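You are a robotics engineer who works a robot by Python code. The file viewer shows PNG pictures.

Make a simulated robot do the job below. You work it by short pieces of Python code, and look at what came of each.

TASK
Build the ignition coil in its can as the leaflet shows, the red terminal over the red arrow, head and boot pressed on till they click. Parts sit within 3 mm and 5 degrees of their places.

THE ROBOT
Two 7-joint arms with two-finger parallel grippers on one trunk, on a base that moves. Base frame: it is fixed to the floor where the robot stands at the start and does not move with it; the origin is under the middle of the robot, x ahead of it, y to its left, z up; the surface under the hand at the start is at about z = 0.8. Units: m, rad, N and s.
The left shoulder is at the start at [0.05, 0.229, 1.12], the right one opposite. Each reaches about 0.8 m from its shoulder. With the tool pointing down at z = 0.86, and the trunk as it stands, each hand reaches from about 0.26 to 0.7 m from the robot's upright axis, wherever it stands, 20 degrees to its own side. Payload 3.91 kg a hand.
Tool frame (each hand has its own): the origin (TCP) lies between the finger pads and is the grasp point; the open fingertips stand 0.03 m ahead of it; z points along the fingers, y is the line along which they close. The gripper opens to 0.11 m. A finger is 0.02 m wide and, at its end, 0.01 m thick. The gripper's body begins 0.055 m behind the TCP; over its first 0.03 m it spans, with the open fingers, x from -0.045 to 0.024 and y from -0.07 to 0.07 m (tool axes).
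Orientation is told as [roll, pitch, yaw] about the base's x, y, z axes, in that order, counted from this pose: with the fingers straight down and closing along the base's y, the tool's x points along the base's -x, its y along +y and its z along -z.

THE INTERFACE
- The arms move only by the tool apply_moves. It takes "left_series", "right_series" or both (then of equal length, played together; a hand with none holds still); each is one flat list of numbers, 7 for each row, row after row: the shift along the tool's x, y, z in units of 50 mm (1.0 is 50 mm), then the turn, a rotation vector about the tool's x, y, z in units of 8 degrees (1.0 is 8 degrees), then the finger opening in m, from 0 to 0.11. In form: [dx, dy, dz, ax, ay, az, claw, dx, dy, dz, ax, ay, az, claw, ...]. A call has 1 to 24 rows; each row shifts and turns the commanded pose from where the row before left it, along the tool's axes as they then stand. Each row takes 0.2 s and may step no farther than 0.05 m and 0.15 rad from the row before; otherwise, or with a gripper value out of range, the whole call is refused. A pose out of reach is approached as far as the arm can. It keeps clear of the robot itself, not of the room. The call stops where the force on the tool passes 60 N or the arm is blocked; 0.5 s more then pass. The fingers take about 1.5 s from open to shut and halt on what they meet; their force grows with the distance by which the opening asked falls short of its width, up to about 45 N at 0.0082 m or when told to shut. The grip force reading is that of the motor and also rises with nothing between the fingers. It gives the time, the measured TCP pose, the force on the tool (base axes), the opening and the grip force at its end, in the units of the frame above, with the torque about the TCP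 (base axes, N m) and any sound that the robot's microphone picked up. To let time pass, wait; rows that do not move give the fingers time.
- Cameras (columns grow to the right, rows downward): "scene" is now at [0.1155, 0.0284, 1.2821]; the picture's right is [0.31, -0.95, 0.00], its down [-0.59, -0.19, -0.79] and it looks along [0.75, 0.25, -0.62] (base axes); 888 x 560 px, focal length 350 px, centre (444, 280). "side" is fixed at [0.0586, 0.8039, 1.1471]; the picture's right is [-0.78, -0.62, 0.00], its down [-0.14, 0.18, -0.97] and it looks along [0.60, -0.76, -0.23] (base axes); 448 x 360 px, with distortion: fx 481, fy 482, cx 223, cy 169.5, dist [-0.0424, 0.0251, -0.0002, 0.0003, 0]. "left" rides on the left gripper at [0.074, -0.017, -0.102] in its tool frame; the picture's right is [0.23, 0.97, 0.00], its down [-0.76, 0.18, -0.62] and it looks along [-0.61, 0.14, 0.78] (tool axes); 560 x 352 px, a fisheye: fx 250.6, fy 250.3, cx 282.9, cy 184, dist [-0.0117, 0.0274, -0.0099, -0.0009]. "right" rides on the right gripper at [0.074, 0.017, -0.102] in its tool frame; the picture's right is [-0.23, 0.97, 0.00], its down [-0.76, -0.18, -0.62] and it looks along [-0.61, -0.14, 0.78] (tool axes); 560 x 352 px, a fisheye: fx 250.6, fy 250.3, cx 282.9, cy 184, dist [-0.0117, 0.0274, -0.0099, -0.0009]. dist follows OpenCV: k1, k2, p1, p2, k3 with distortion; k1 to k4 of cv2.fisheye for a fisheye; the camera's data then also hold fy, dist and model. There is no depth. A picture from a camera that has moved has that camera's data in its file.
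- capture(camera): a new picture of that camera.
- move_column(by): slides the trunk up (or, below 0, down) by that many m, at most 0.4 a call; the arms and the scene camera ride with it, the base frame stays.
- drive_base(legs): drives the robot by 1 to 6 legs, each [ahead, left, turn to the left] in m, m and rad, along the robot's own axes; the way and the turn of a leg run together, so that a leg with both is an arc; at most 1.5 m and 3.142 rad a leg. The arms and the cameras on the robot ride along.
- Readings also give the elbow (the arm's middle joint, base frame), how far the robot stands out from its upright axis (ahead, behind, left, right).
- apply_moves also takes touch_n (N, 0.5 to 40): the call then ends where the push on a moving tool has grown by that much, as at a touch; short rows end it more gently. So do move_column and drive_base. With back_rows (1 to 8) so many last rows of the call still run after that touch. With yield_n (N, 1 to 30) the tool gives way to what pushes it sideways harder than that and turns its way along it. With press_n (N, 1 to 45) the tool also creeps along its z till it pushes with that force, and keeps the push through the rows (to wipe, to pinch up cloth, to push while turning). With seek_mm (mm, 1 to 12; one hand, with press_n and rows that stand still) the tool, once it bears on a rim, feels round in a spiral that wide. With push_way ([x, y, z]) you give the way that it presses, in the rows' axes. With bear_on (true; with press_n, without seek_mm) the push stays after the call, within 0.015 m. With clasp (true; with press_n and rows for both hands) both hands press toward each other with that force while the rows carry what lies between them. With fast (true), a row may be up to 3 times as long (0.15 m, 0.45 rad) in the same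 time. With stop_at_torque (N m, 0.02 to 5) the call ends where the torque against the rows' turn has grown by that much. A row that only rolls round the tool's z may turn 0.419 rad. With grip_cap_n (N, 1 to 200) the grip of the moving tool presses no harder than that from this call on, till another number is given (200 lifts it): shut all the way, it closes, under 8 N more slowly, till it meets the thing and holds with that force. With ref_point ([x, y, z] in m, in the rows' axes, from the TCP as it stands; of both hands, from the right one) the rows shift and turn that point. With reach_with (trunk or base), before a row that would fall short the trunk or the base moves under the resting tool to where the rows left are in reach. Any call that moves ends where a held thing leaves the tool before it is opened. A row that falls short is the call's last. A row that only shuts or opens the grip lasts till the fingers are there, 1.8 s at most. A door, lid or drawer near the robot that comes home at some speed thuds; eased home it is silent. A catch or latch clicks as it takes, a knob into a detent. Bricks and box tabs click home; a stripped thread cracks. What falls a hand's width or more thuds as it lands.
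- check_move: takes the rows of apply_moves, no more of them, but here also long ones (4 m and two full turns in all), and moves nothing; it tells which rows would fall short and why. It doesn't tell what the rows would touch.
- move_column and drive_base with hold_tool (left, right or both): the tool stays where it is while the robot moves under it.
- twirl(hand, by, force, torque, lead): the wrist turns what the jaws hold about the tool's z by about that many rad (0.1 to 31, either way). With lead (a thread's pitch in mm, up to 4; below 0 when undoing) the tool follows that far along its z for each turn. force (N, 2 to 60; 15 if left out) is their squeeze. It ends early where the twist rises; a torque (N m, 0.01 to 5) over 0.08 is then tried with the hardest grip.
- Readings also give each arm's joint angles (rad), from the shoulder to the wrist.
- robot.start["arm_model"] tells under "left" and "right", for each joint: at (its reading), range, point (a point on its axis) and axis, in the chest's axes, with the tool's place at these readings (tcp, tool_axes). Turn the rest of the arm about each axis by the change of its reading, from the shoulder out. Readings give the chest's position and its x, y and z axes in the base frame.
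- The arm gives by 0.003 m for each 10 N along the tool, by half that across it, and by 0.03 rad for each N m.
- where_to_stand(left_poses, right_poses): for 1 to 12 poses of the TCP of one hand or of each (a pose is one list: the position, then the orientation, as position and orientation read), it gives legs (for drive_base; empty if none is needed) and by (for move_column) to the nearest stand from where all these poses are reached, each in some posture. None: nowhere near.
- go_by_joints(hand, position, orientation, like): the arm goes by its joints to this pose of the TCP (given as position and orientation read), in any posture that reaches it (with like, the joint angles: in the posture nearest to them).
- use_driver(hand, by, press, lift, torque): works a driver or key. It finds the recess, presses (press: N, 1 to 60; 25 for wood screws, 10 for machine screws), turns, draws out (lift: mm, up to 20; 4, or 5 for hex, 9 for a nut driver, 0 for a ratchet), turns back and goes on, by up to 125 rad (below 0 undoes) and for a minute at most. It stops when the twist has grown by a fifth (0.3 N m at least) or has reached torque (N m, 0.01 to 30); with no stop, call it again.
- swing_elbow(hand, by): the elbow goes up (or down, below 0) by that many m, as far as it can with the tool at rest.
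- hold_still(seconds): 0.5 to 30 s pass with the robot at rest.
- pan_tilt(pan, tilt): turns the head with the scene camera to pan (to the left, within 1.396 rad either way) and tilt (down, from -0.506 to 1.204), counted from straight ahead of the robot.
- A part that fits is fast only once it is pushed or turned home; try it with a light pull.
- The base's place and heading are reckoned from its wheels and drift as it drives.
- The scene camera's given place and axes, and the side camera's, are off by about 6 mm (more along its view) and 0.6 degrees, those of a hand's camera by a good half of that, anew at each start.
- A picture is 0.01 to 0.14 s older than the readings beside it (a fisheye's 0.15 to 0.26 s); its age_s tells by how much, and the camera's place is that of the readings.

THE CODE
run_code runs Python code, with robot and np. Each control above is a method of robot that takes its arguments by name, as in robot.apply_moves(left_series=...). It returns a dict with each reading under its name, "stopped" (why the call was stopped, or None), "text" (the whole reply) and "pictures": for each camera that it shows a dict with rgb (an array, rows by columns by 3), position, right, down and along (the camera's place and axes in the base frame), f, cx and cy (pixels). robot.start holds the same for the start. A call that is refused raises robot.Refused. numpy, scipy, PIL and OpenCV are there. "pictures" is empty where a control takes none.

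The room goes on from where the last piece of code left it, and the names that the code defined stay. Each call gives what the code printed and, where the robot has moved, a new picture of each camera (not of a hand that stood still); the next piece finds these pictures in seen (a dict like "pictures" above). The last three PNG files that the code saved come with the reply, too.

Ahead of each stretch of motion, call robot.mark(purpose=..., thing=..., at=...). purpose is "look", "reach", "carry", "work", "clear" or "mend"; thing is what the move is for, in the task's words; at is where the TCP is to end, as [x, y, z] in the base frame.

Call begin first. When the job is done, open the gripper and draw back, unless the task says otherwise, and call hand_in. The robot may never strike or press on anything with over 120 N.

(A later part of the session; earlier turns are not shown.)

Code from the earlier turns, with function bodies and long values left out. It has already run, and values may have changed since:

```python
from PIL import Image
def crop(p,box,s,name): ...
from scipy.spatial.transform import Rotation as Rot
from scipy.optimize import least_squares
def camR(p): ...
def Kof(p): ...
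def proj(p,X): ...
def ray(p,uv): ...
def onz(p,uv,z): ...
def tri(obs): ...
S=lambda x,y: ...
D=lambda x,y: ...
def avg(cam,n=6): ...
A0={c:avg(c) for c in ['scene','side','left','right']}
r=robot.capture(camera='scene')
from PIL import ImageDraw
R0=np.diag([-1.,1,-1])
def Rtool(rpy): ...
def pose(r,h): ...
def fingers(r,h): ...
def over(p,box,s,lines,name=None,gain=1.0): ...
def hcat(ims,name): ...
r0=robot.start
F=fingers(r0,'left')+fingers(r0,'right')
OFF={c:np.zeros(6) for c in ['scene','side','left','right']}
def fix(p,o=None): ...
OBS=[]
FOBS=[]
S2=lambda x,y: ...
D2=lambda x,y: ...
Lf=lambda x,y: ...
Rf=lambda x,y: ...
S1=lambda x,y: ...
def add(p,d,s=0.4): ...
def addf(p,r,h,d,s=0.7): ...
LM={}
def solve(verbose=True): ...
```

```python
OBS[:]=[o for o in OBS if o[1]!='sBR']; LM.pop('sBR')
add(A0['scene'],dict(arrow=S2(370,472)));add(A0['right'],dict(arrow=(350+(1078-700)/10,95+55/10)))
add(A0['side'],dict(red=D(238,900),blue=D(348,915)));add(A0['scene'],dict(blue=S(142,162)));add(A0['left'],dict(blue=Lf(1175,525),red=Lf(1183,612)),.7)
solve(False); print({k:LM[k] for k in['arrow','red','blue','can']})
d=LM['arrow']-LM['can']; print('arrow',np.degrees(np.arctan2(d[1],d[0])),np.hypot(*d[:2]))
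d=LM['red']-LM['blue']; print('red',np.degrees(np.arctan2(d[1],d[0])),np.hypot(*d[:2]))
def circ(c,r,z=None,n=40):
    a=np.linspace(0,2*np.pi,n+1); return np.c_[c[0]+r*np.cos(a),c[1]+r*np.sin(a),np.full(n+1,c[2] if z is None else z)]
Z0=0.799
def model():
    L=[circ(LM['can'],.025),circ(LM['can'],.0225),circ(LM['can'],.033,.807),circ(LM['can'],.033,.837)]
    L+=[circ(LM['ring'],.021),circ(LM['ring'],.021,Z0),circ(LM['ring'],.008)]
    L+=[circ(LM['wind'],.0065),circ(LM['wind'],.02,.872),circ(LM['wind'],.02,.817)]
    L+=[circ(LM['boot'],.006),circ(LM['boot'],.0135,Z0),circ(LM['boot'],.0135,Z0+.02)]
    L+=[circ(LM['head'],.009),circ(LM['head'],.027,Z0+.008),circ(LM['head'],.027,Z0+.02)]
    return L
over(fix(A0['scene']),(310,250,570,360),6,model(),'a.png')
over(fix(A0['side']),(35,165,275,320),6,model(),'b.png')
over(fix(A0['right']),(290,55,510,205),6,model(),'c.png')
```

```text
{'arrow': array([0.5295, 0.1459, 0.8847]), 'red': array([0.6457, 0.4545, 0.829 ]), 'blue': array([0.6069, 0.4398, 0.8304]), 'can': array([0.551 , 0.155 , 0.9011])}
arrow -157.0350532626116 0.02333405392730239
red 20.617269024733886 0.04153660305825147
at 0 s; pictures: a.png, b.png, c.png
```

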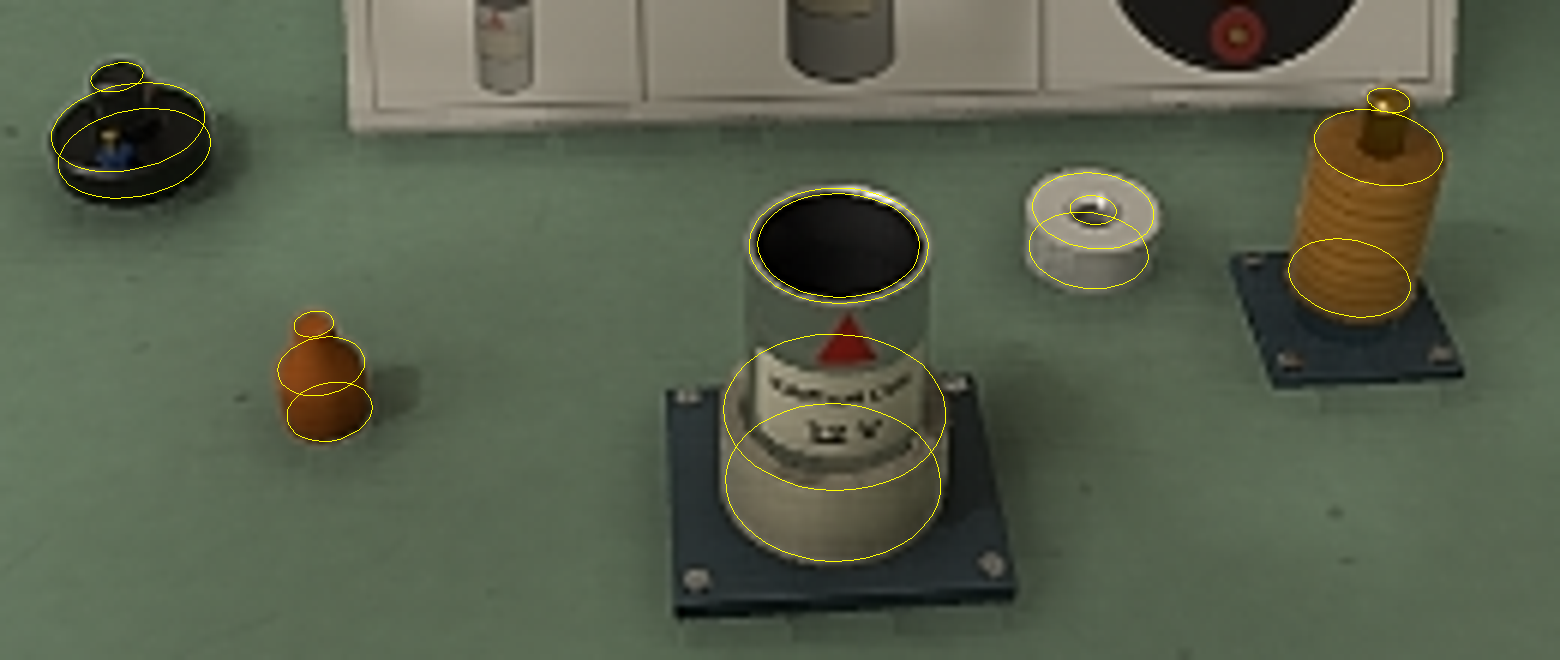

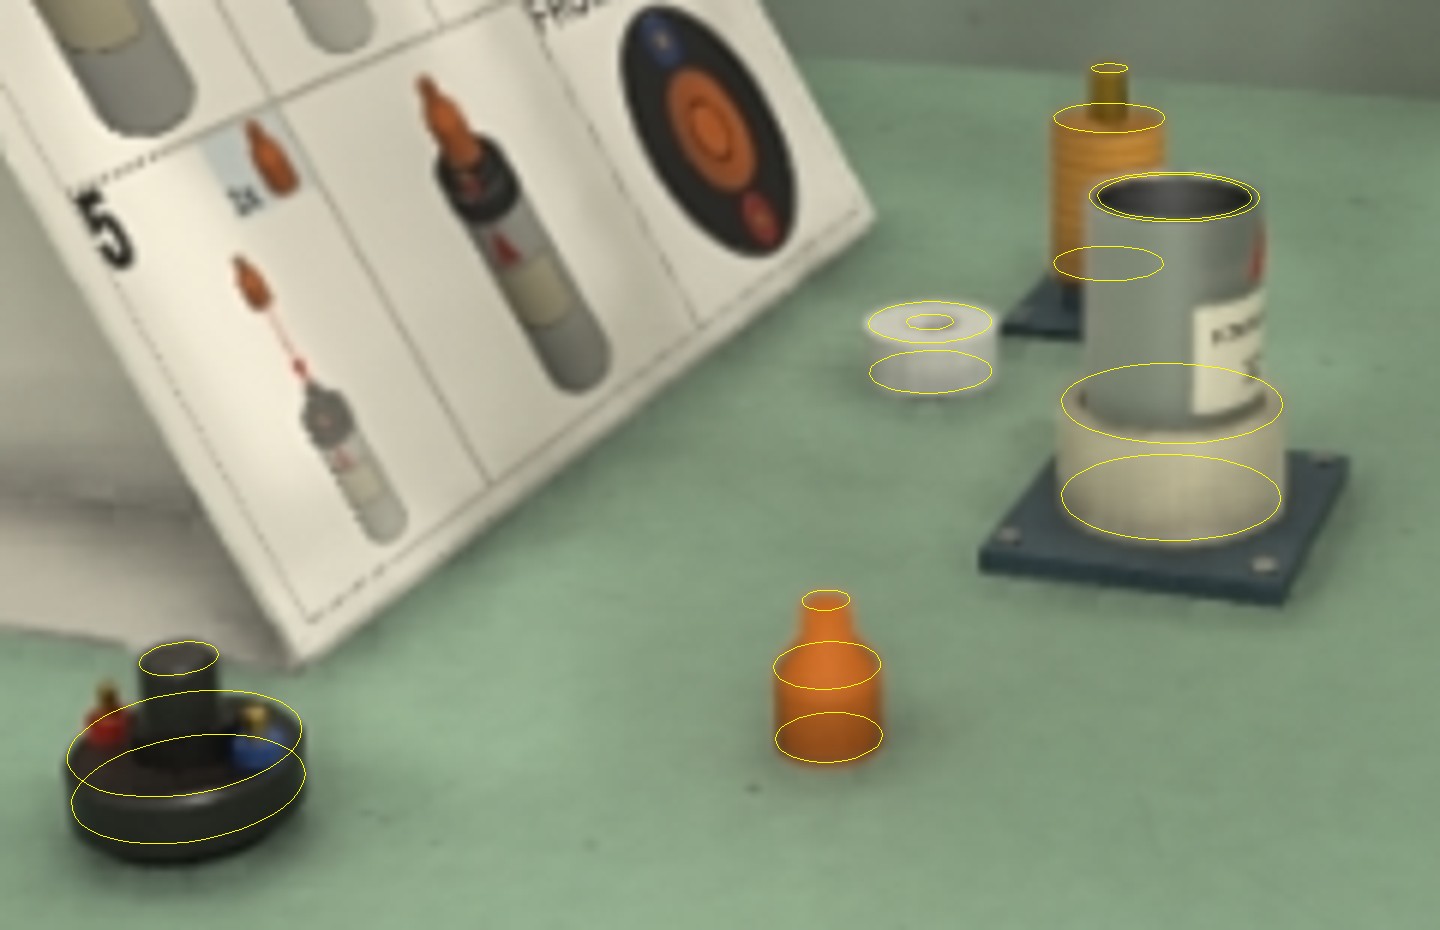

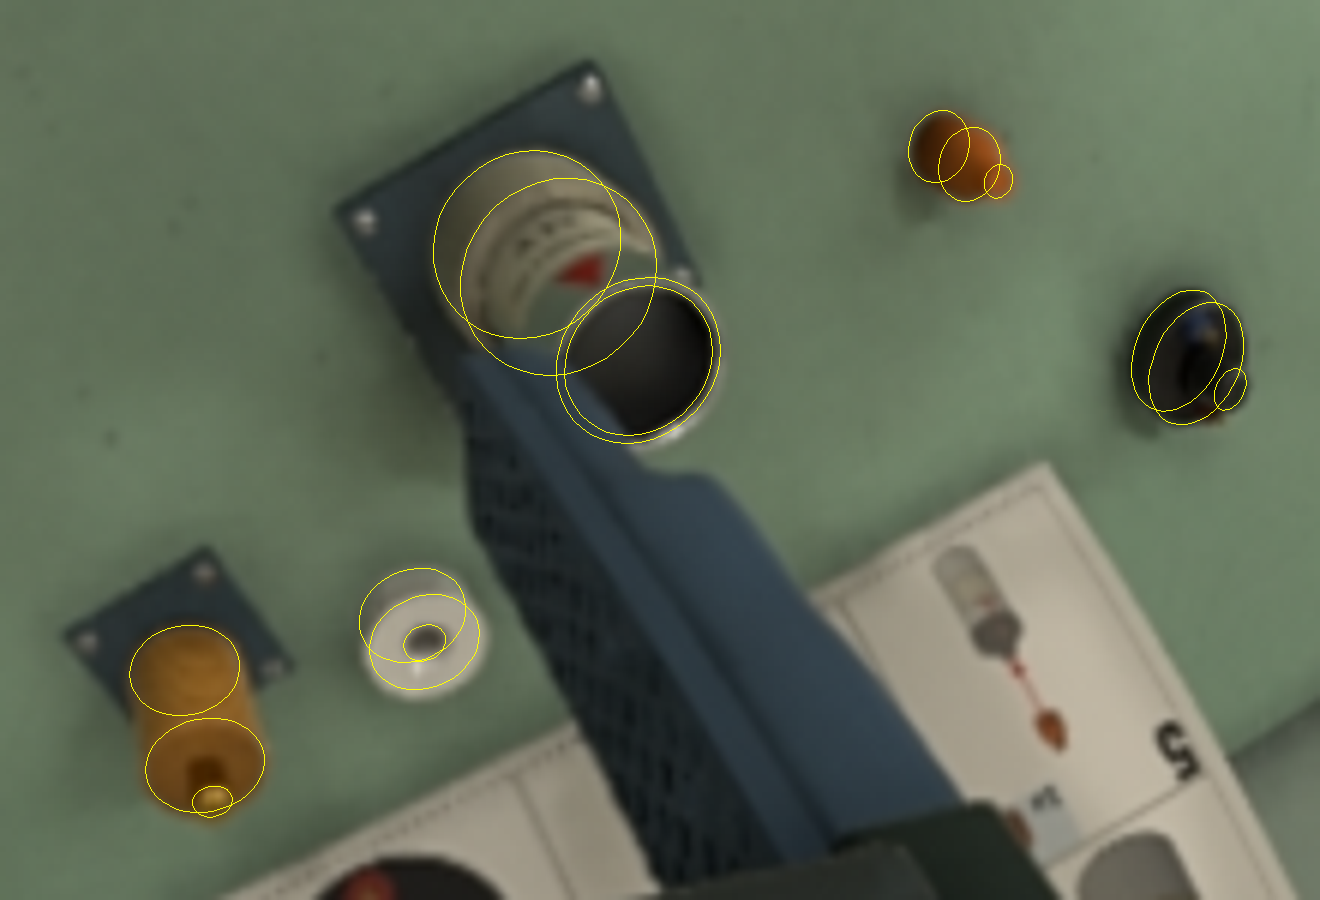

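```python
print('table edge',onz(fix(A0['scene']),[(82,445),(785,393)],.8))
rad=np.radians
def ps(n,z,yaw): return [float(LM[n][0]),float(LM[n][1]),z,0,0,float(rad(yaw))]
Rp=[ps('ring',.838,23),ps('ring',.97,23),ps('can',.97,23),ps('can',.91,23),ps('wind',.905,23),ps('wind',1.03,23),ps('can',1.04,23)]
Lp=[ps('head',.836,-69),ps('head',.95,-69),ps('can',.93,113),ps('can',.99,113),ps('boot',.835,23),ps('can',1.0,23)]
print(robot.where_to_stand(left_poses=Lp,right_poses=Rp)['text'])
print(robot.where_to_stand(right_poses=Rp)['text'])
print(robot.where_to_stand(left_poses=Lp)['text'])
print(robot.where_to_stand(left_poses=Rp[:4])['text'])
print(robot.where_to_stand(right_poses=Rp[4:])['text'])
```

```text
table edge [[ 0.1913  0.5669  0.8   ]
 [ 0.5975 -0.3862  0.8   ]]
legs: [[0.225, 0.0, 0.0], [0.0, 0.0, 0.262]]
by: 0.0
legs: [[0.15, 0.15, 0.0], [0.0, 0.0, 0.262]]
by: 0.0
legs: [[0.15, 0.0, 0.0]]
by: 0.0
legs: [[0.225, 0.0, 0.0]]
by: 0.0
legs: [[0.225, 0.0, 0.0]]
by: 0.0
at 0 s; pictures: scene, side
```

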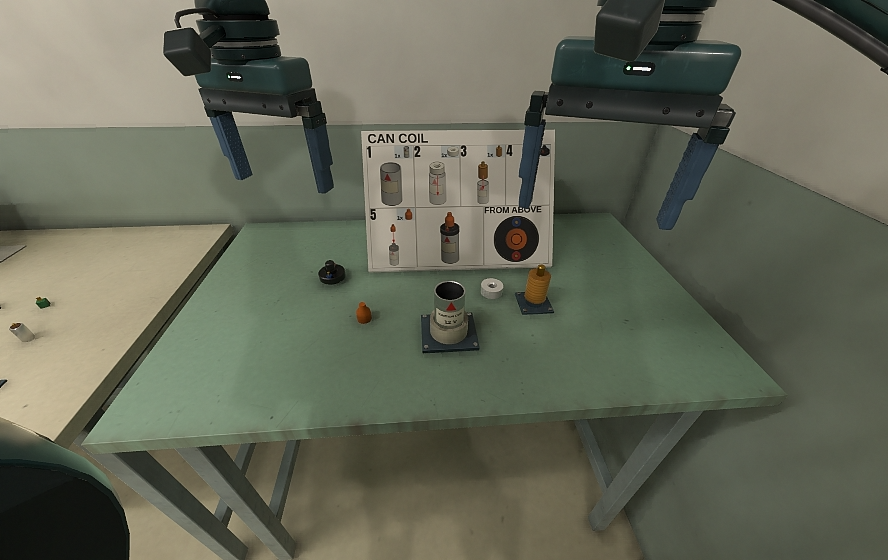

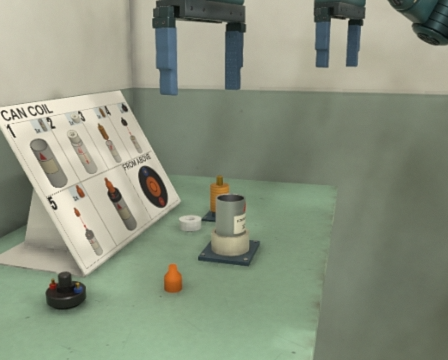

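```python
TH=rad(23.1); U=np.array([np.cos(TH),np.sin(TH),0]); V=np.array([-np.sin(TH),np.cos(TH),0])
for n,uv in dict(wall1=(628,517),wall2=(650,558),legR=(597,526),legL=(287,558)).items():
    X=onz(fix(A0['scene']),uv,0.); print(n,X@U,X@V)
for n in ['can','ring','wind','boot','head','lfL','lfR']: print(n,round(LM[n]@U,3),round(LM[n]@V,3))
AM=robot.start['arm_model']
def fk(h,q):
    m=AM[h]; R=np.eye(3); t=np.zeros(3); pts=[]
    for i in range(7):
        p=np.array(m['point'][i]); a=np.array(m['axis'][i]); pts.append(R@p+t)
        Ri=Rot.from_rotvec(a/np.linalg.norm(a)*(q[i]-m['at'][i])).as_matrix()
        t=t+R@(p-Ri@p); R=R@Ri
    return R@np.array(m['tcp'])+t,R@np.array(m['tool_axes']).T,pts
def ik(h,q0,p,yaw):
    lo,hi=np.array(AM[h]['range']).T; Rt=Rtool([0,0,yaw])
    def f(q):
        t,R,_=fk(h,q); return np.r_[(t-p)*100,Rot.from_matrix(Rt.T@R).as_rotvec()*20,(q-q0)*.2]
    s=least_squares(f,np.clip(q0,lo+1e-3,hi-1e-3),bounds=(lo,hi)); return s.x,np.abs(s.fun[:6]).max()
su,sv=.16,-.05
for h,seq in dict(right=[('ring',.93,0),('ring',.838,0),('can',.97,0),('can',.935,0),('wind',.905,0),('wind',1.03,0),('can',1.04,0),('can',.91,0)],left=[('head',.95,-70),('head',.836,-140),('head',.95,-100),('can',.97,-20),('can',.93,42),('boot',.835,0),('can',1.0,0)]).items():
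    q=np.array(AM[h]['at'])
    for n,z,y in seq:
        q,e=ik(h,q,np.array([LM[n]@U-su,LM[n]@V-sv,z-1.119]),rad(y)); print(h,n,z,y,q.round(2),round(e,3),fk(h,q)[2][3].round(2))
print(su*U+sv*V)
```

```text
wall1 0.4787163224616623 -0.6507005617894349
wall2 0.37230118460077793 -0.6633737647406754
legR 0.46311990350839854 -0.5416992621117948
legL 0.4600799578340716 0.39944840617549293
can 0.568 -0.074
ring 0.679 -0.175
wind 0.637 -0.254
boot 0.618 0.084
head 0.751 0.166
lfL 0.767 0.09
lfR 0.757 -0.333
right ring 0.93 0 [ 1.5   0.5  -1.46  1.46 -1.64  1.64 -2.18] 0.001 [ 0.33 -0.36 -0.02]
right ring 0.838 0 [ 1.36  0.48 -1.54  1.42 -1.75  1.48 -2.2 ] 0.0 [ 0.33 -0.35 -0.06]
right can 0.97 0 [ 1.57  0.35 -1.44  1.78 -1.55  1.7  -1.7 ] 0.001 [ 0.35 -0.32  0.  ]
right can 0.935 0 [ 1.51  0.35 -1.48  1.79 -1.61  1.65 -1.71] 0.0 [ 0.35 -0.32 -0.02]
right wind 0.905 0 [ 1.46  0.78 -1.5   1.72 -1.65  1.58 -2.21] 0.001 [ 0.28 -0.43 -0.02]
right wind 1.03 0 [ 1.67  0.75 -1.39  1.67 -1.47  1.81 -2.21] 0.001 [ 0.29 -0.43  0.03]
right can 1.04 0 [ 1.72  0.33 -1.4   1.73 -1.39  1.77 -1.72] 0.001 [ 0.35 -0.31  0.05]
right can 0.91 0 [ 1.52  0.36 -1.57  1.79 -1.62  1.57 -1.71] 0.001 [ 0.35 -0.32 -0.02]
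left head 0.95 -70 [-1.15  2.57  0.94  1.34  2.01 -1.19 -0.63] 2.027 [0.3  0.38 0.1 ]
left head 0.836 -140 [-1.15  2.57  0.66  1.5   2.03 -0.78 -1.83] 4.049 [0.3  0.39 0.09]
left head 0.95 -100 [-1.15  2.57  0.94  1.34  2.01 -1.19 -1.16] 2.024 [0.3  0.38 0.1 ]
left can 0.97 -20 [-1.15  2.57  1.26  2.04  1.84 -1.06  1.03] 6.693 [0.3  0.38 0.1 ]
left can 0.93 42 [-1.15  2.57  1.16  2.06  1.78 -0.95  2.12] 7.253 [0.3  0.38 0.1 ]
left boot 0.835 0 [-1.15  2.57  0.77  1.88  1.77 -0.83  1.1 ] 2.34 [0.3  0.39 0.1 ]
left can 1.0 0 [-1.15  2.57  1.34  2.01  1.87 -1.14  1.38] 6.403 [0.3  0.38 0.11]
[0.1668 0.0168 0.    ]
at 0 s; pictures: none, as the robot has not moved
```

```python
su,sv,hd=.175,.08,rad(12)
def rel(n,z):
    a=np.array([LM[n]@U-su,LM[n]@V-sv]); c,s=np.cos(hd),np.sin(hd); return np.array([c*a[0]+s*a[1],-s*a[0]+c*a[1],z-1.119])
q=np.array(AM['right']['at']); ok=True
for n,z,y in [('ring',.93,-10),('ring',.838,-10),('can',.97,-10),('can',.935,-10),('wind',.905,-10),('wind',1.03,-10),('can',1.04,-10),('can',.91,-10),('head',.95,-90),('head',.836,-160),('head',.95,-130),('can',.93,22),('boot',.835,0),('can',1.0,0)]:
    q,e=ik('right',q,rel(n,z),rad(y)-hd); print(n,z,y,q.round(2),round(e,3),fk('right',q)[2][3].round(2)); ok&=e<.05
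def show(r):
    print('t',r.get('time'),'stopped:',r['stopped'])
    for l in r['text'].split('\n'):
        if not l.startswith(('left_','chest axes','time','stands','head pan','trunk','right_elbow')): print('  ',l)
if ok:
    robot.mark(purpose='reach',thing='white ring (base up to the bench)',at=[0.50,0.385,1.156])
    r=robot.drive_base(legs=[[0.169,0.098,0.617]]); print(r['text'])
    robot.mark(purpose='look',thing='can and parts',at=[float(x) for x in r['right_position']])
    r=robot.pan_tilt(pan=-0.50,tilt=0.78); show(r)
```

```text
ring 0.93 -10 [ 1.49  1.19 -1.46  1.8  -1.59  1.61 -2.15] 0.002 [ 0.18 -0.51 -0.01]
ring 0.838 -10 [ 1.32  1.16 -1.55  1.76 -1.71  1.39 -2.15] 0.0 [ 0.19 -0.51 -0.03]
can 0.97 -10 [ 1.58  1.09 -1.43  2.23 -1.47  1.69 -1.61] 0.001 [ 0.21 -0.49  0.  ]
can 0.935 -10 [ 1.51  1.1  -1.48  2.24 -1.57  1.62 -1.62] 0.0 [ 0.21 -0.5  -0.01]
wind 0.905 -10 [ 1.46  1.46 -1.52  1.91 -1.61  1.51 -2.31] 0.001 [ 0.1  -0.53 -0.01]
wind 1.03 -10 [ 1.68  1.41 -1.36  1.85 -1.46  1.87 -2.3 ] 0.001 [ 0.12 -0.53  0.01]
can 1.04 -10 [ 1.75  1.05 -1.37  2.16 -1.29  1.81 -1.61] 0.001 [ 0.22 -0.49  0.03]
can 0.91 -10 [ 1.49  1.1  -1.55  2.24 -1.63  1.55 -1.62] 0.001 [ 0.21 -0.5  -0.01]
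head 0.95 -90 [ 1.59  0.1  -1.52  0.91 -1.59  1.62 -0.55] 0.004 [ 0.36 -0.24  0.01]
head 0.836 -160 [ 1.39  0.07 -1.56  0.85 -1.7   1.45  0.64] 0.003 [ 0.36 -0.23 -0.05]
head 0.95 -130 [ 1.57  0.1  -1.49  0.91 -1.62  1.64  0.15] 0.001 [ 0.36 -0.24  0.  ]
can 0.93 22 [ 1.52  1.1  -1.5   2.24 -1.58  1.6  -2.18] 0.005 [ 0.21 -0.5  -0.01]
boot 0.835 0 [ 1.35  0.52 -1.59  1.76 -1.79  1.48 -1.68] 0.001 [ 0.32 -0.37 -0.06]
can 1.0 0 [ 1.61  1.07 -1.35  2.21 -1.4   1.76 -1.78] 0.001 [ 0.21 -0.49  0.01]
time: 2.4
left_position: [0.2926, 0.6851, 1.1313]
left_orientation: [0.001, -0.002, 0.626]
left_contact_force: [0.7, 0.8, 0.1]
left_wrist_torque: [-0.01, 0.01, -0.01]
left_gripper_width: 0.1102
left_grip_force: 0.1
left_joint angles: [-0.489, 2.339, 0.616, 1.552, 2.231, -1.564, 0.398]
left_elbow: [0.0039, 0.6008, 1.3112]
right_position: [0.491, 0.3882, 1.1555]
right_orientation: [-0.002, 0.0, 0.624]
right_contact_force: [-0.4, -0.3, 0.0]
right_wrist_torque: [-0.05, -0.02, 0.0]
right_gripper_width: 0.1098
right_grip_force: 0.1
right_joint angles: [1.871, 0.182, -1.243, 1.353, -1.342, 1.997, -1.871]
right_elbow: [0.5581, 0.1257, 1.2151]
trunk travel left (down, up): [-0.34, 0.163]
robot x, y, heading: [0.1247, 0.1437, 0.624]
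stands out: [0.497, 0.295, 0.517, 0.334]
chest position: [0.1252, 0.1414, 1.1197]
chest axes: [[0.8117, 0.5841, -0.0001], [-0.5841, 0.8117, -0.0002], [0.0, 0.0002, 1.0]]
head pan, tilt: [0.319, 0.667]
t 4.0 stopped: None
   right_position: [0.4911, 0.3884, 1.1554]
   right_orientation: [-0.002, 0.0, 0.625]
   right_contact_force: [-0.7, -0.2, 0.9]
   right_wrist_torque: [-0.02, -0.01, 0.02]
   right_gripper_width: 0.1098
   right_grip_force: 0.0
   right_joint angles: [1.871, 0.182, -1.243, 1.353, -1.342, 1.997, -1.871]
   robot x, y, heading: [0.1248, 0.1439, 0.626]
   chest position: [0.1254, 0.1415, 1.1197]
at 4 s; pictures: scene, right, left, side
```

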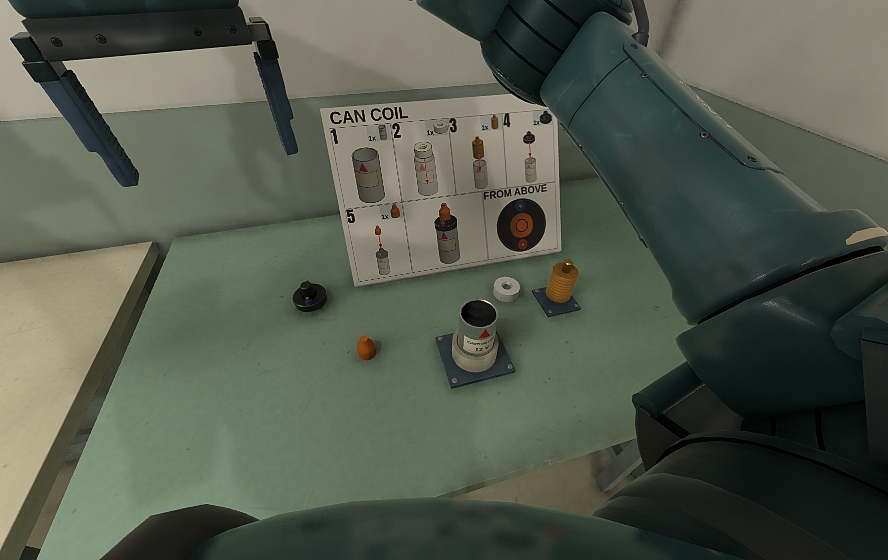

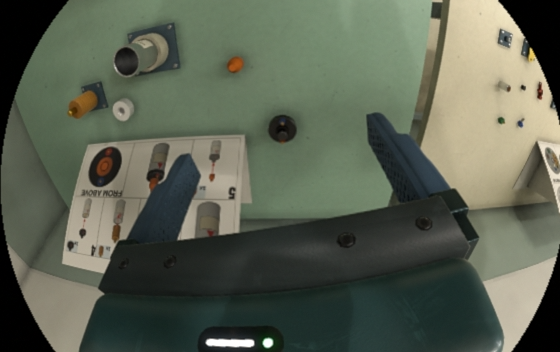

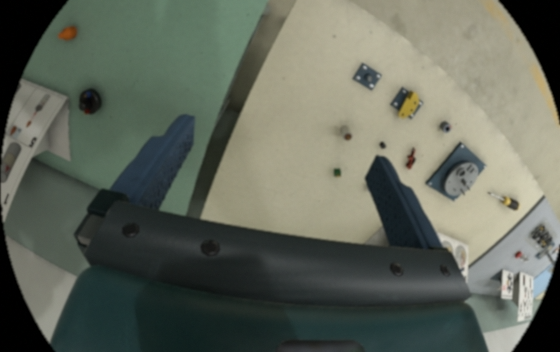

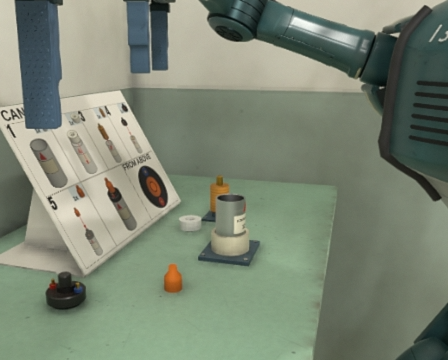

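```python
r1=r
def snap(cams=('scene','side','right'),n=4):
    o={c:avg(c,n) for c in cams}
    for c in o: o[c]['cam']=c
    return o
A1=snap()
pts=lambda:[LM[k][None] for k in LM]
over(fix(A1['scene']),(425,250,595,395),8,pts(),'a.png')
over(fix(A1['right']),(60,15,310,150),6,pts(),'b.png')
hcat([over(fix(A1['scene']),(285,270,385,370),8,pts(),gain=1.4),over(fix(A1['scene']),(100,150,150,200),7,fingers(r1,'right')),over(fix(A1['scene']),(270,120,310,170),7,fingers(r1,'right')),over(fix(A1['side']),(125,45,175,85),7,fingers(r1,'right'))],'c.png')
```

```text
at 4 s; pictures: a.png, b.png, c.png
```

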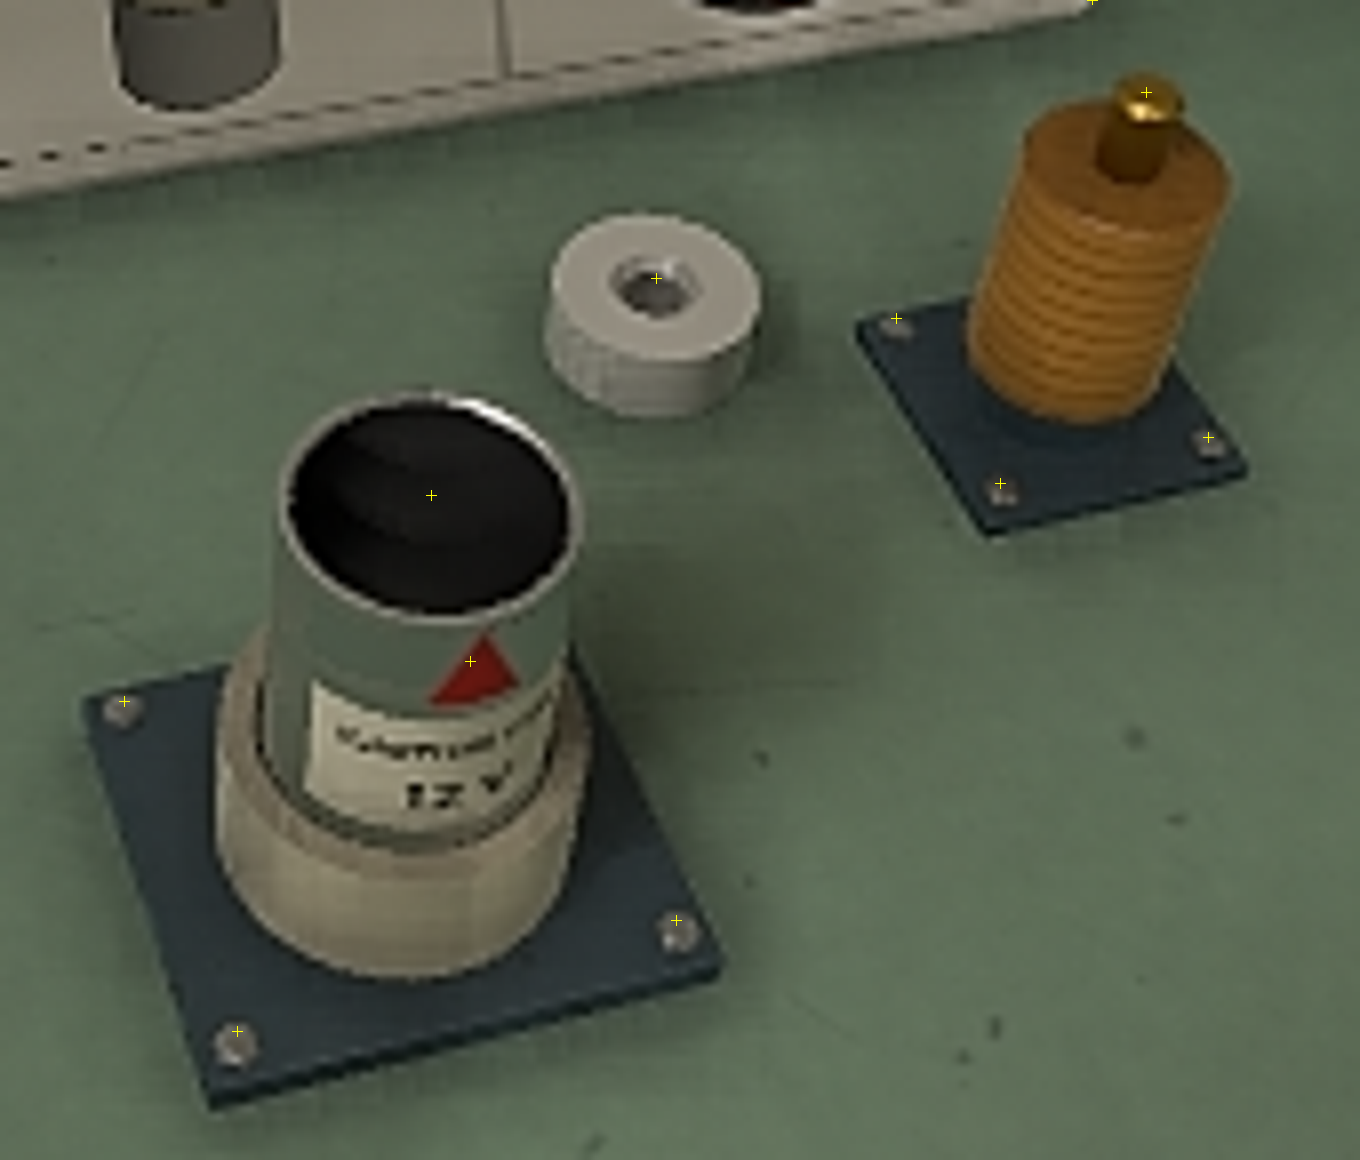

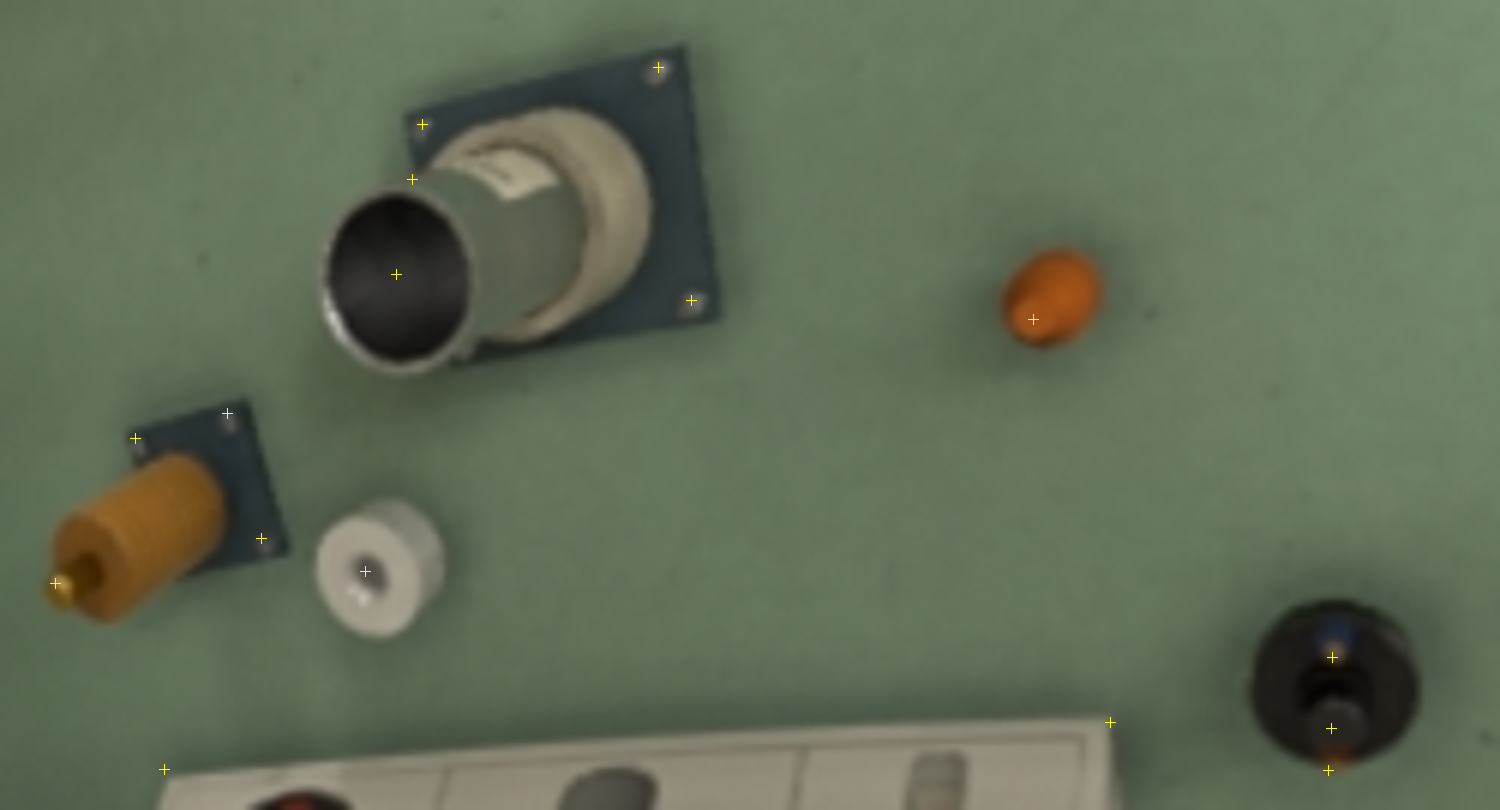

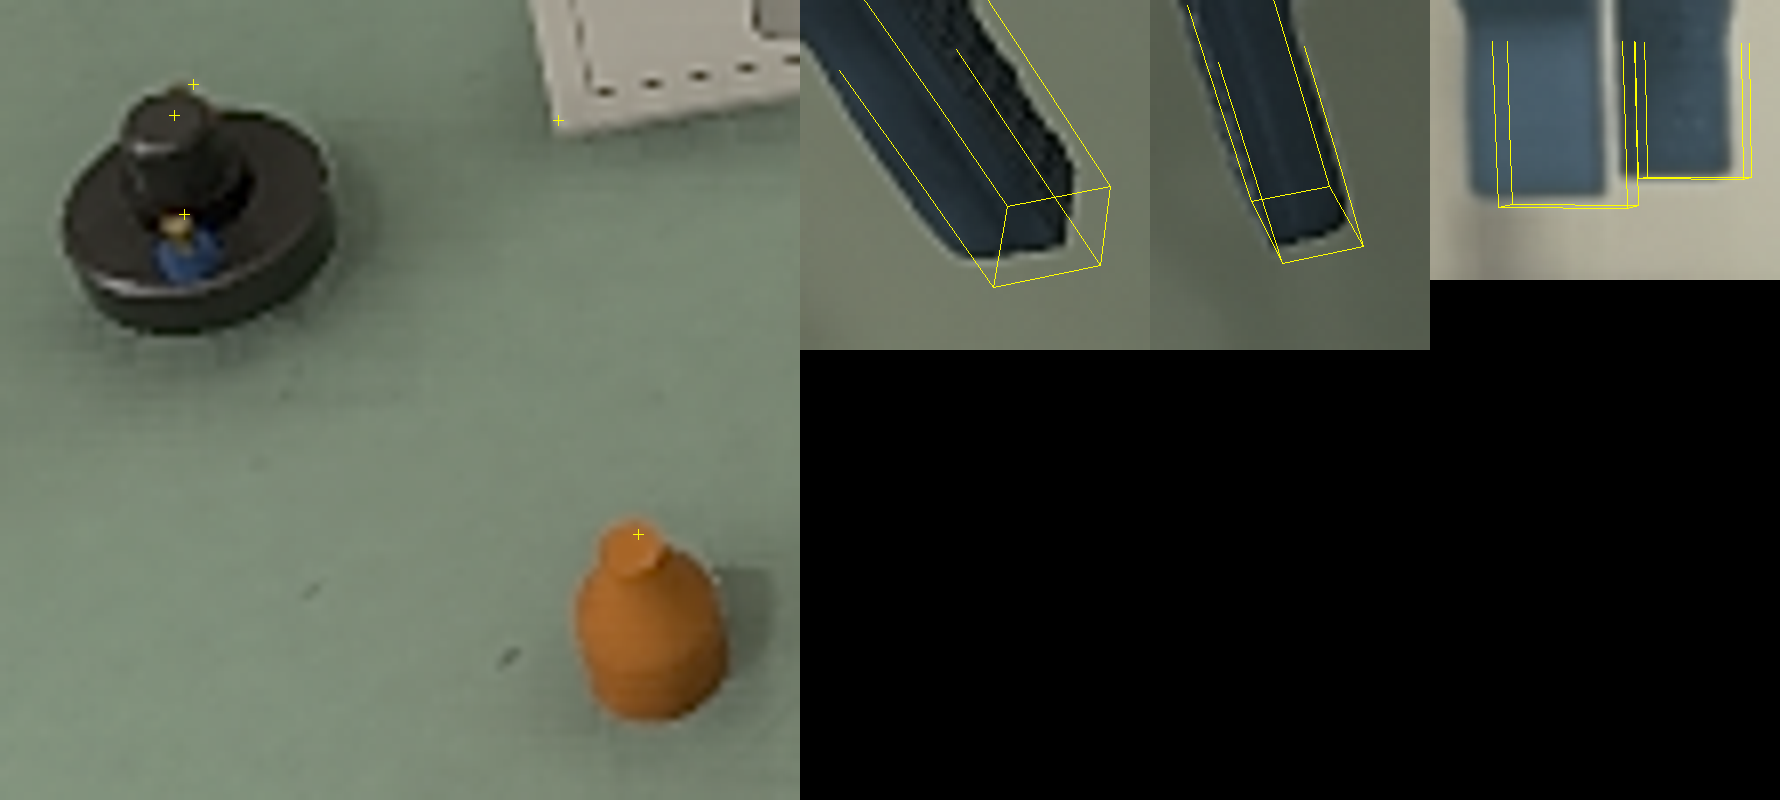

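```python
for c in A0: A0[c]['old']=True
DR=np.zeros(3)
def drift(d): 
    R=Rot.from_rotvec([0,0,d[2]]).as_matrix(); c=np.array([.125,.14,0]); return R,c-R@c+[d[0],d[1],0]
def fix(p,o=None,d=None):
    o=OFF[p['cam']] if o is None else o; d=DR if d is None else d
    M=camR(p); q=dict(p); pos=p['position']+o[:3]@M
    M2=Rot.from_rotvec(o[3:]).as_matrix()@M
    if p.get('old') or p['cam']=='side':
        R,t=drift(d); pos=R@pos+t; M2=M2@R.T
    q['position']=pos; q['right'],q['down'],q['along']=M2; return q
def solve(verbose=True):
    global DR
    names=sorted({o[1] for o in OBS}); cams=list(OFF)
    X0=[LM[n] if n in LM else tri([(fix(o[0]),o[2]) for o in OBS if o[1]==n])[0] for n in names]
    def res(x):
        of={c:x[6*i:6*i+6] for i,c in enumerate(cams)}; g=x[24:27]; d=x[27:30]; X=dict(zip(names,x[30:].reshape(-1,3))); out=[]; cache={}
        Rd,td=drift(d)
        def fx(p):
            if id(p) not in cache: cache[id(p)]=fix(p,of[p['cam']],d)
            return cache[id(p)]
        for p,n,uv,s in OBS: out+=list((proj(fx(p),X[n])[0]-uv)/s)
        for p,t,R,w,k,uv,s in FOBS:
            q=t+R@[k[0]*(.01+g[0]),k[1]*(w+g[1]+.01*k[2]),.03+g[2]]
            if p.get('old'): q=Rd@q+td
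            out+=list((proj(fx(p),q)[0]-uv)/s)
        for c in cams:
            k=1 if c in('scene','side') else .55
            out+=list(of[c]/(k*np.array([.004,.004,.007,.007,.007,.007])))
        out+=list(g/.0007)+list(d/.01); return np.array(out)
    sol=least_squares(res,np.r_[np.concatenate([OFF[c] for c in cams]),0,0,0,DR,np.ravel(X0)],loss='soft_l1',f_scale=2,x_scale=.001,max_nfev=12)
    for i,c in enumerate(cams): OFF[c]=sol.x[6*i:6*i+6]
    DR=sol.x[27:30]
    sd=np.sqrt(np.diag(np.linalg.inv(sol.jac.T@sol.jac)))[30:].reshape(-1,3)
    LM.update(zip(names,sol.x[30:].reshape(-1,3)))
    if verbose:
        print(OFF,sol.x[24:27],DR,'rms',np.sqrt(np.mean(sol.fun**2)))
        for n,s in zip(names,sd): print(n,LM[n],np.round(s*1000,1))
        e=sol.fun[:2*(len(OBS)+len(FOBS))].reshape(-1,2)
        for o,ee in zip([(o[0]['cam'],o[1]) for o in OBS]+[(o[0]['cam'],o[4]) for o in FOBS],e):
            if np.abs(ee).max()>1.8: print('  big',o,ee)
def C(x0,y0,s,dx=0): return lambda x,y:(x0+(x-dx)/s,y0+y/s)
a=C(425,250,8); c=C(285,270,8); b=C(60,15,6)
add(A1['scene'],dict(can=a(430,504),ring=a(656,286),wind=a(1147,98),sFL=a(236,1043),sFR=a(678,931),sBL=a(123,709),wFL=a(1002,491),wFR=a(1210,443),wBL=a(896,325),arrow=a(478,675),boot=c(632,547),head=c(166,121),blue=c(175,222),lfL=c(556,128)))
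add(A1['right'],dict(can=b(398,278),ring=b(367,576),wind=b(60,590),sFL=b(657,71),sFR=b(422,127),sBL=b(693,303),wFL=b(230,421),wFR=b(139,444),wBL=b(265,545),boot=b(1030,318),head=b(1335,724),blue=b(1335,650)),.5)
addf(A1['scene'],r1,'right',{(1,1,0):C(100,150,7,800)(1066,247),(-1,1,0):C(100,150,7,800)(1077,165),(1,-1,0):C(270,120,7,1150)(1277,250)},1)
addf(A1['side'],r1,'right',{(0,1,.5):C(125,45,7,1430)(1538,197),(0,-1,.5):C(125,45,7,1430)(1676,178)})
solve()
CUR={'r':r1}
def rows_for(way,yaw=None,claw=None,n=None,vmax=.045,turn=(0,1),cl=(0,1),start=None,blend=.03,Rend=None):
    """smooth rows through world waypoints, from the present pose"""
    t0,Ra=start if start is not None else pose(CUR['r'],'right')
    Rb=Rend if Rend is not None else (Ra if yaw is None else Rtool([0,0,yaw]))
    W=[t0]+[np.array(w,float) for w in way]; P_=[W[0]]
    for i in range(1,len(W)-1):
        la,lb=np.linalg.norm(W[i]-W[i-1]),np.linalg.norm(W[i+1]-W[i])
        a=W[i]+(W[i-1]-W[i])*min(blend/la,.5); b=W[i]+(W[i+1]-W[i])*min(blend/lb,.5)
        P_+=[(1-s)**2*a+2*s*(1-s)*W[i]+s*s*b for s in np.linspace(0,1,12)]
    P_=np.array(P_+[W[-1]]); L=np.r_[0,np.cumsum(np.linalg.norm(np.diff(P_,axis=0),axis=1))]
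    y0=np.arctan2(-Ra[1,0],-Ra[0,0]); dy=0 if yaw is None else yaw-y0
    rest=Rot.from_matrix(Rb@(Rot.from_rotvec([0,0,dy]).as_matrix()@Ra).T).as_rotvec()
    w0=CUR.get('claw',.11); w1=w0 if claw is None else claw
    for N in ([n] if n else range(2,25)):
        k=np.arange(N)+.5; v=np.minimum(1,np.minimum(k,N-k)/1.7); s=np.cumsum(v)/v.sum()
        out=[]; tp,Rp_=t0,Ra; ok=True
        for x in s:
            t=np.array([np.interp(x*L[-1],L,P_[:,j]) for j in range(3)])
            f=np.clip((x-turn[0])/(turn[1]-turn[0]),0,1); g=np.clip((x-cl[0])/(cl[1]-cl[0]),0,1)
            R=Rot.from_rotvec(rest*f).as_matrix()@Rot.from_rotvec([0,0,dy*f]).as_matrix()@Ra
            d=Rp_.T@(t-tp); a=Rot.from_matrix(Rp_.T@R).as_rotvec()
            ok&=np.linalg.norm(d)<=vmax and np.linalg.norm(a)<=.148
            out+=list(d/.05)+list(a/rad(8))+[w0+(w1-w0)*g]; tp,Rp_=t,R
        if ok: return [float(x) for x in out]
    raise ValueError('too long')
def run(rows,**kw):
    r=robot.apply_moves(right_series=rows,**kw); CUR['r']=r; CUR['claw']=rows[-1]; show(r); return r
def at(n,z): return [float(LM[n][0]),float(LM[n][1]),float(z)]
rows=rows_for([at('ring',.95)+np.array([-.01,.015,0]),at('ring',.885)],yaw=rad(23),claw=.062,blend=.08)
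print(len(rows)//7,robot.check_move(right_series=rows)['text'])
```

```text
{'scene': array([ 0.0052,  0.002 ,  0.0077, -0.002 , -0.0032,  0.0082]), 'side': array([ 0.0006, -0.0005,  0.0034, -0.    , -0.003 ,  0.0025]), 'left': array([ 0.0002, -0.0001,  0.0027,  0.0002,  0.0018, -0.002 ]), 'right': array([ 0.0031,  0.0007, -0.0006,  0.0036,  0.0037, -0.0093])} [-0.0003  0.001  -0.0002] [-0.0019 -0.0029  0.0054] rms 0.6033736881148375
arrow [0.5266 0.1442 0.8866] [1.2 0.6 1.8]
blue [0.604  0.4393 0.8309] [1.1 0.7 1.4]
boot [0.5329 0.3189 0.837 ] [0.8 0.5 1.2]
can [0.5498 0.1544 0.9011] [0.7 0.5 1.1]
head [0.6228 0.4466 0.8412] [1.1 0.7 1.3]
lfL [0.6679 0.3832 0.8028] [1.3 0.7 1.5]
lfR [ 0.8259 -0.0079  0.8026] [2.4 1.5 2. ]
red [0.6426 0.4542 0.8296] [1.9 1.1 1.7]
ring [0.6921 0.1054 0.8176] [1.3 0.8 1.5]
sBL [0.5672 0.2092 0.8088] [0.9 0.6 1.3]
sFL [0.4979 0.1791 0.8084] [0.8 0.5 1.3]
sFR [0.5324 0.0999 0.8072] [0.9 0.6 1.4]
wBL [0.6987 0.0495 0.8057] [1.7 0.9 1.9]
wFL [0.6525 0.0297 0.8048] [1.5 0.9 1.9]
wFR [ 0.6723 -0.0169  0.8046] [1.8 1.  2. ]
wind [0.6851 0.0167 0.8906] [1.3 0.9 1.4]
  big ('scene', (-1, 1, 0)) [0.7501 1.825 ]
12 every row is in reach
at 4 s; pictures: scene, side
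```

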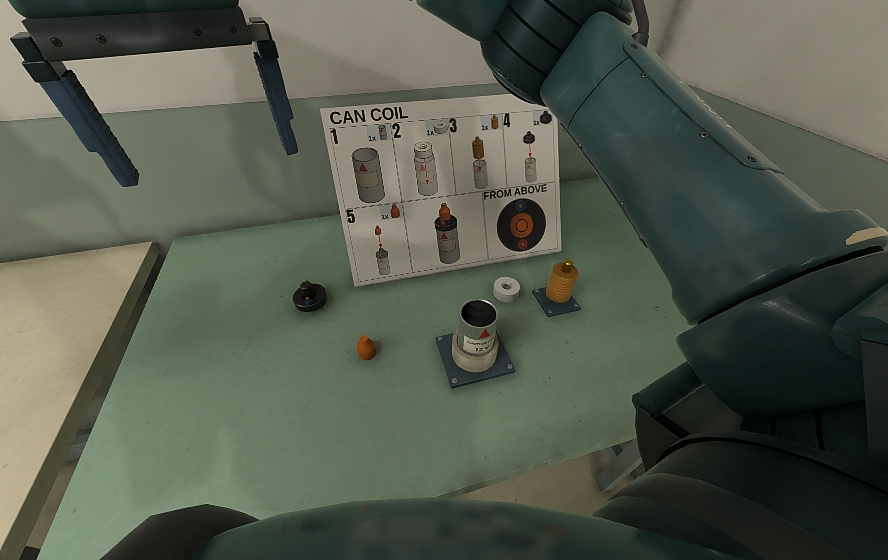

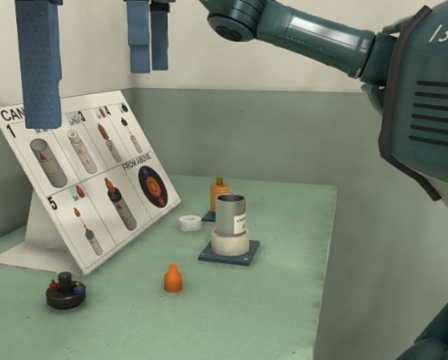

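```python
robot.mark(purpose='reach',thing='white ring',at=at('ring',.838))
r2=run(rows)
A2=snap()
def model():
    L=[circ(LM['can'],.0255),circ(LM['can'],.023)]
    L+=[circ(LM['ring'],.022),circ(LM['ring'],.022,Z0),circ(LM['ring'],.008)]
    L+=[circ(LM['wind'],.0065),circ(LM['wind'],.0205,.872),circ(LM['wind'],.0205,.816)]
    return L+pts()
over(fix(A2['right']),(90,0,500,270),3.6,model()+fingers(r2,'right'),'a.png')
hcat([over(fix(A2['scene']),(465,215,595,325),6,fingers(r2,'right')+pts()),over(fix(A2['side']),(155,150,255,250),7,fingers(r2,'right')+pts())],'b.png')
```

```text
t 6.7 stopped: None
   right_position: [0.6917, 0.1075, 0.8837]
   right_orientation: [0.0, 0.004, 0.405]
   right_contact_force: [-0.2, -1.1, 0.1]
   right_wrist_torque: [-0.04, -0.04, 0.0]
   right_gripper_width: 0.0635
   right_grip_force: 0.0
   right_joint angles: [1.576, 1.194, -1.723, 1.789, -1.597, 1.429, -2.327]
   right joints allow a turn about the tool's z of: [5.236, -0.698]
   robot x, y, heading: [0.1248, 0.1439, 0.626]
   chest position: [0.1254, 0.1415, 1.1192]
at 7 s; pictures: scene, right, side, a.png, b.png
```

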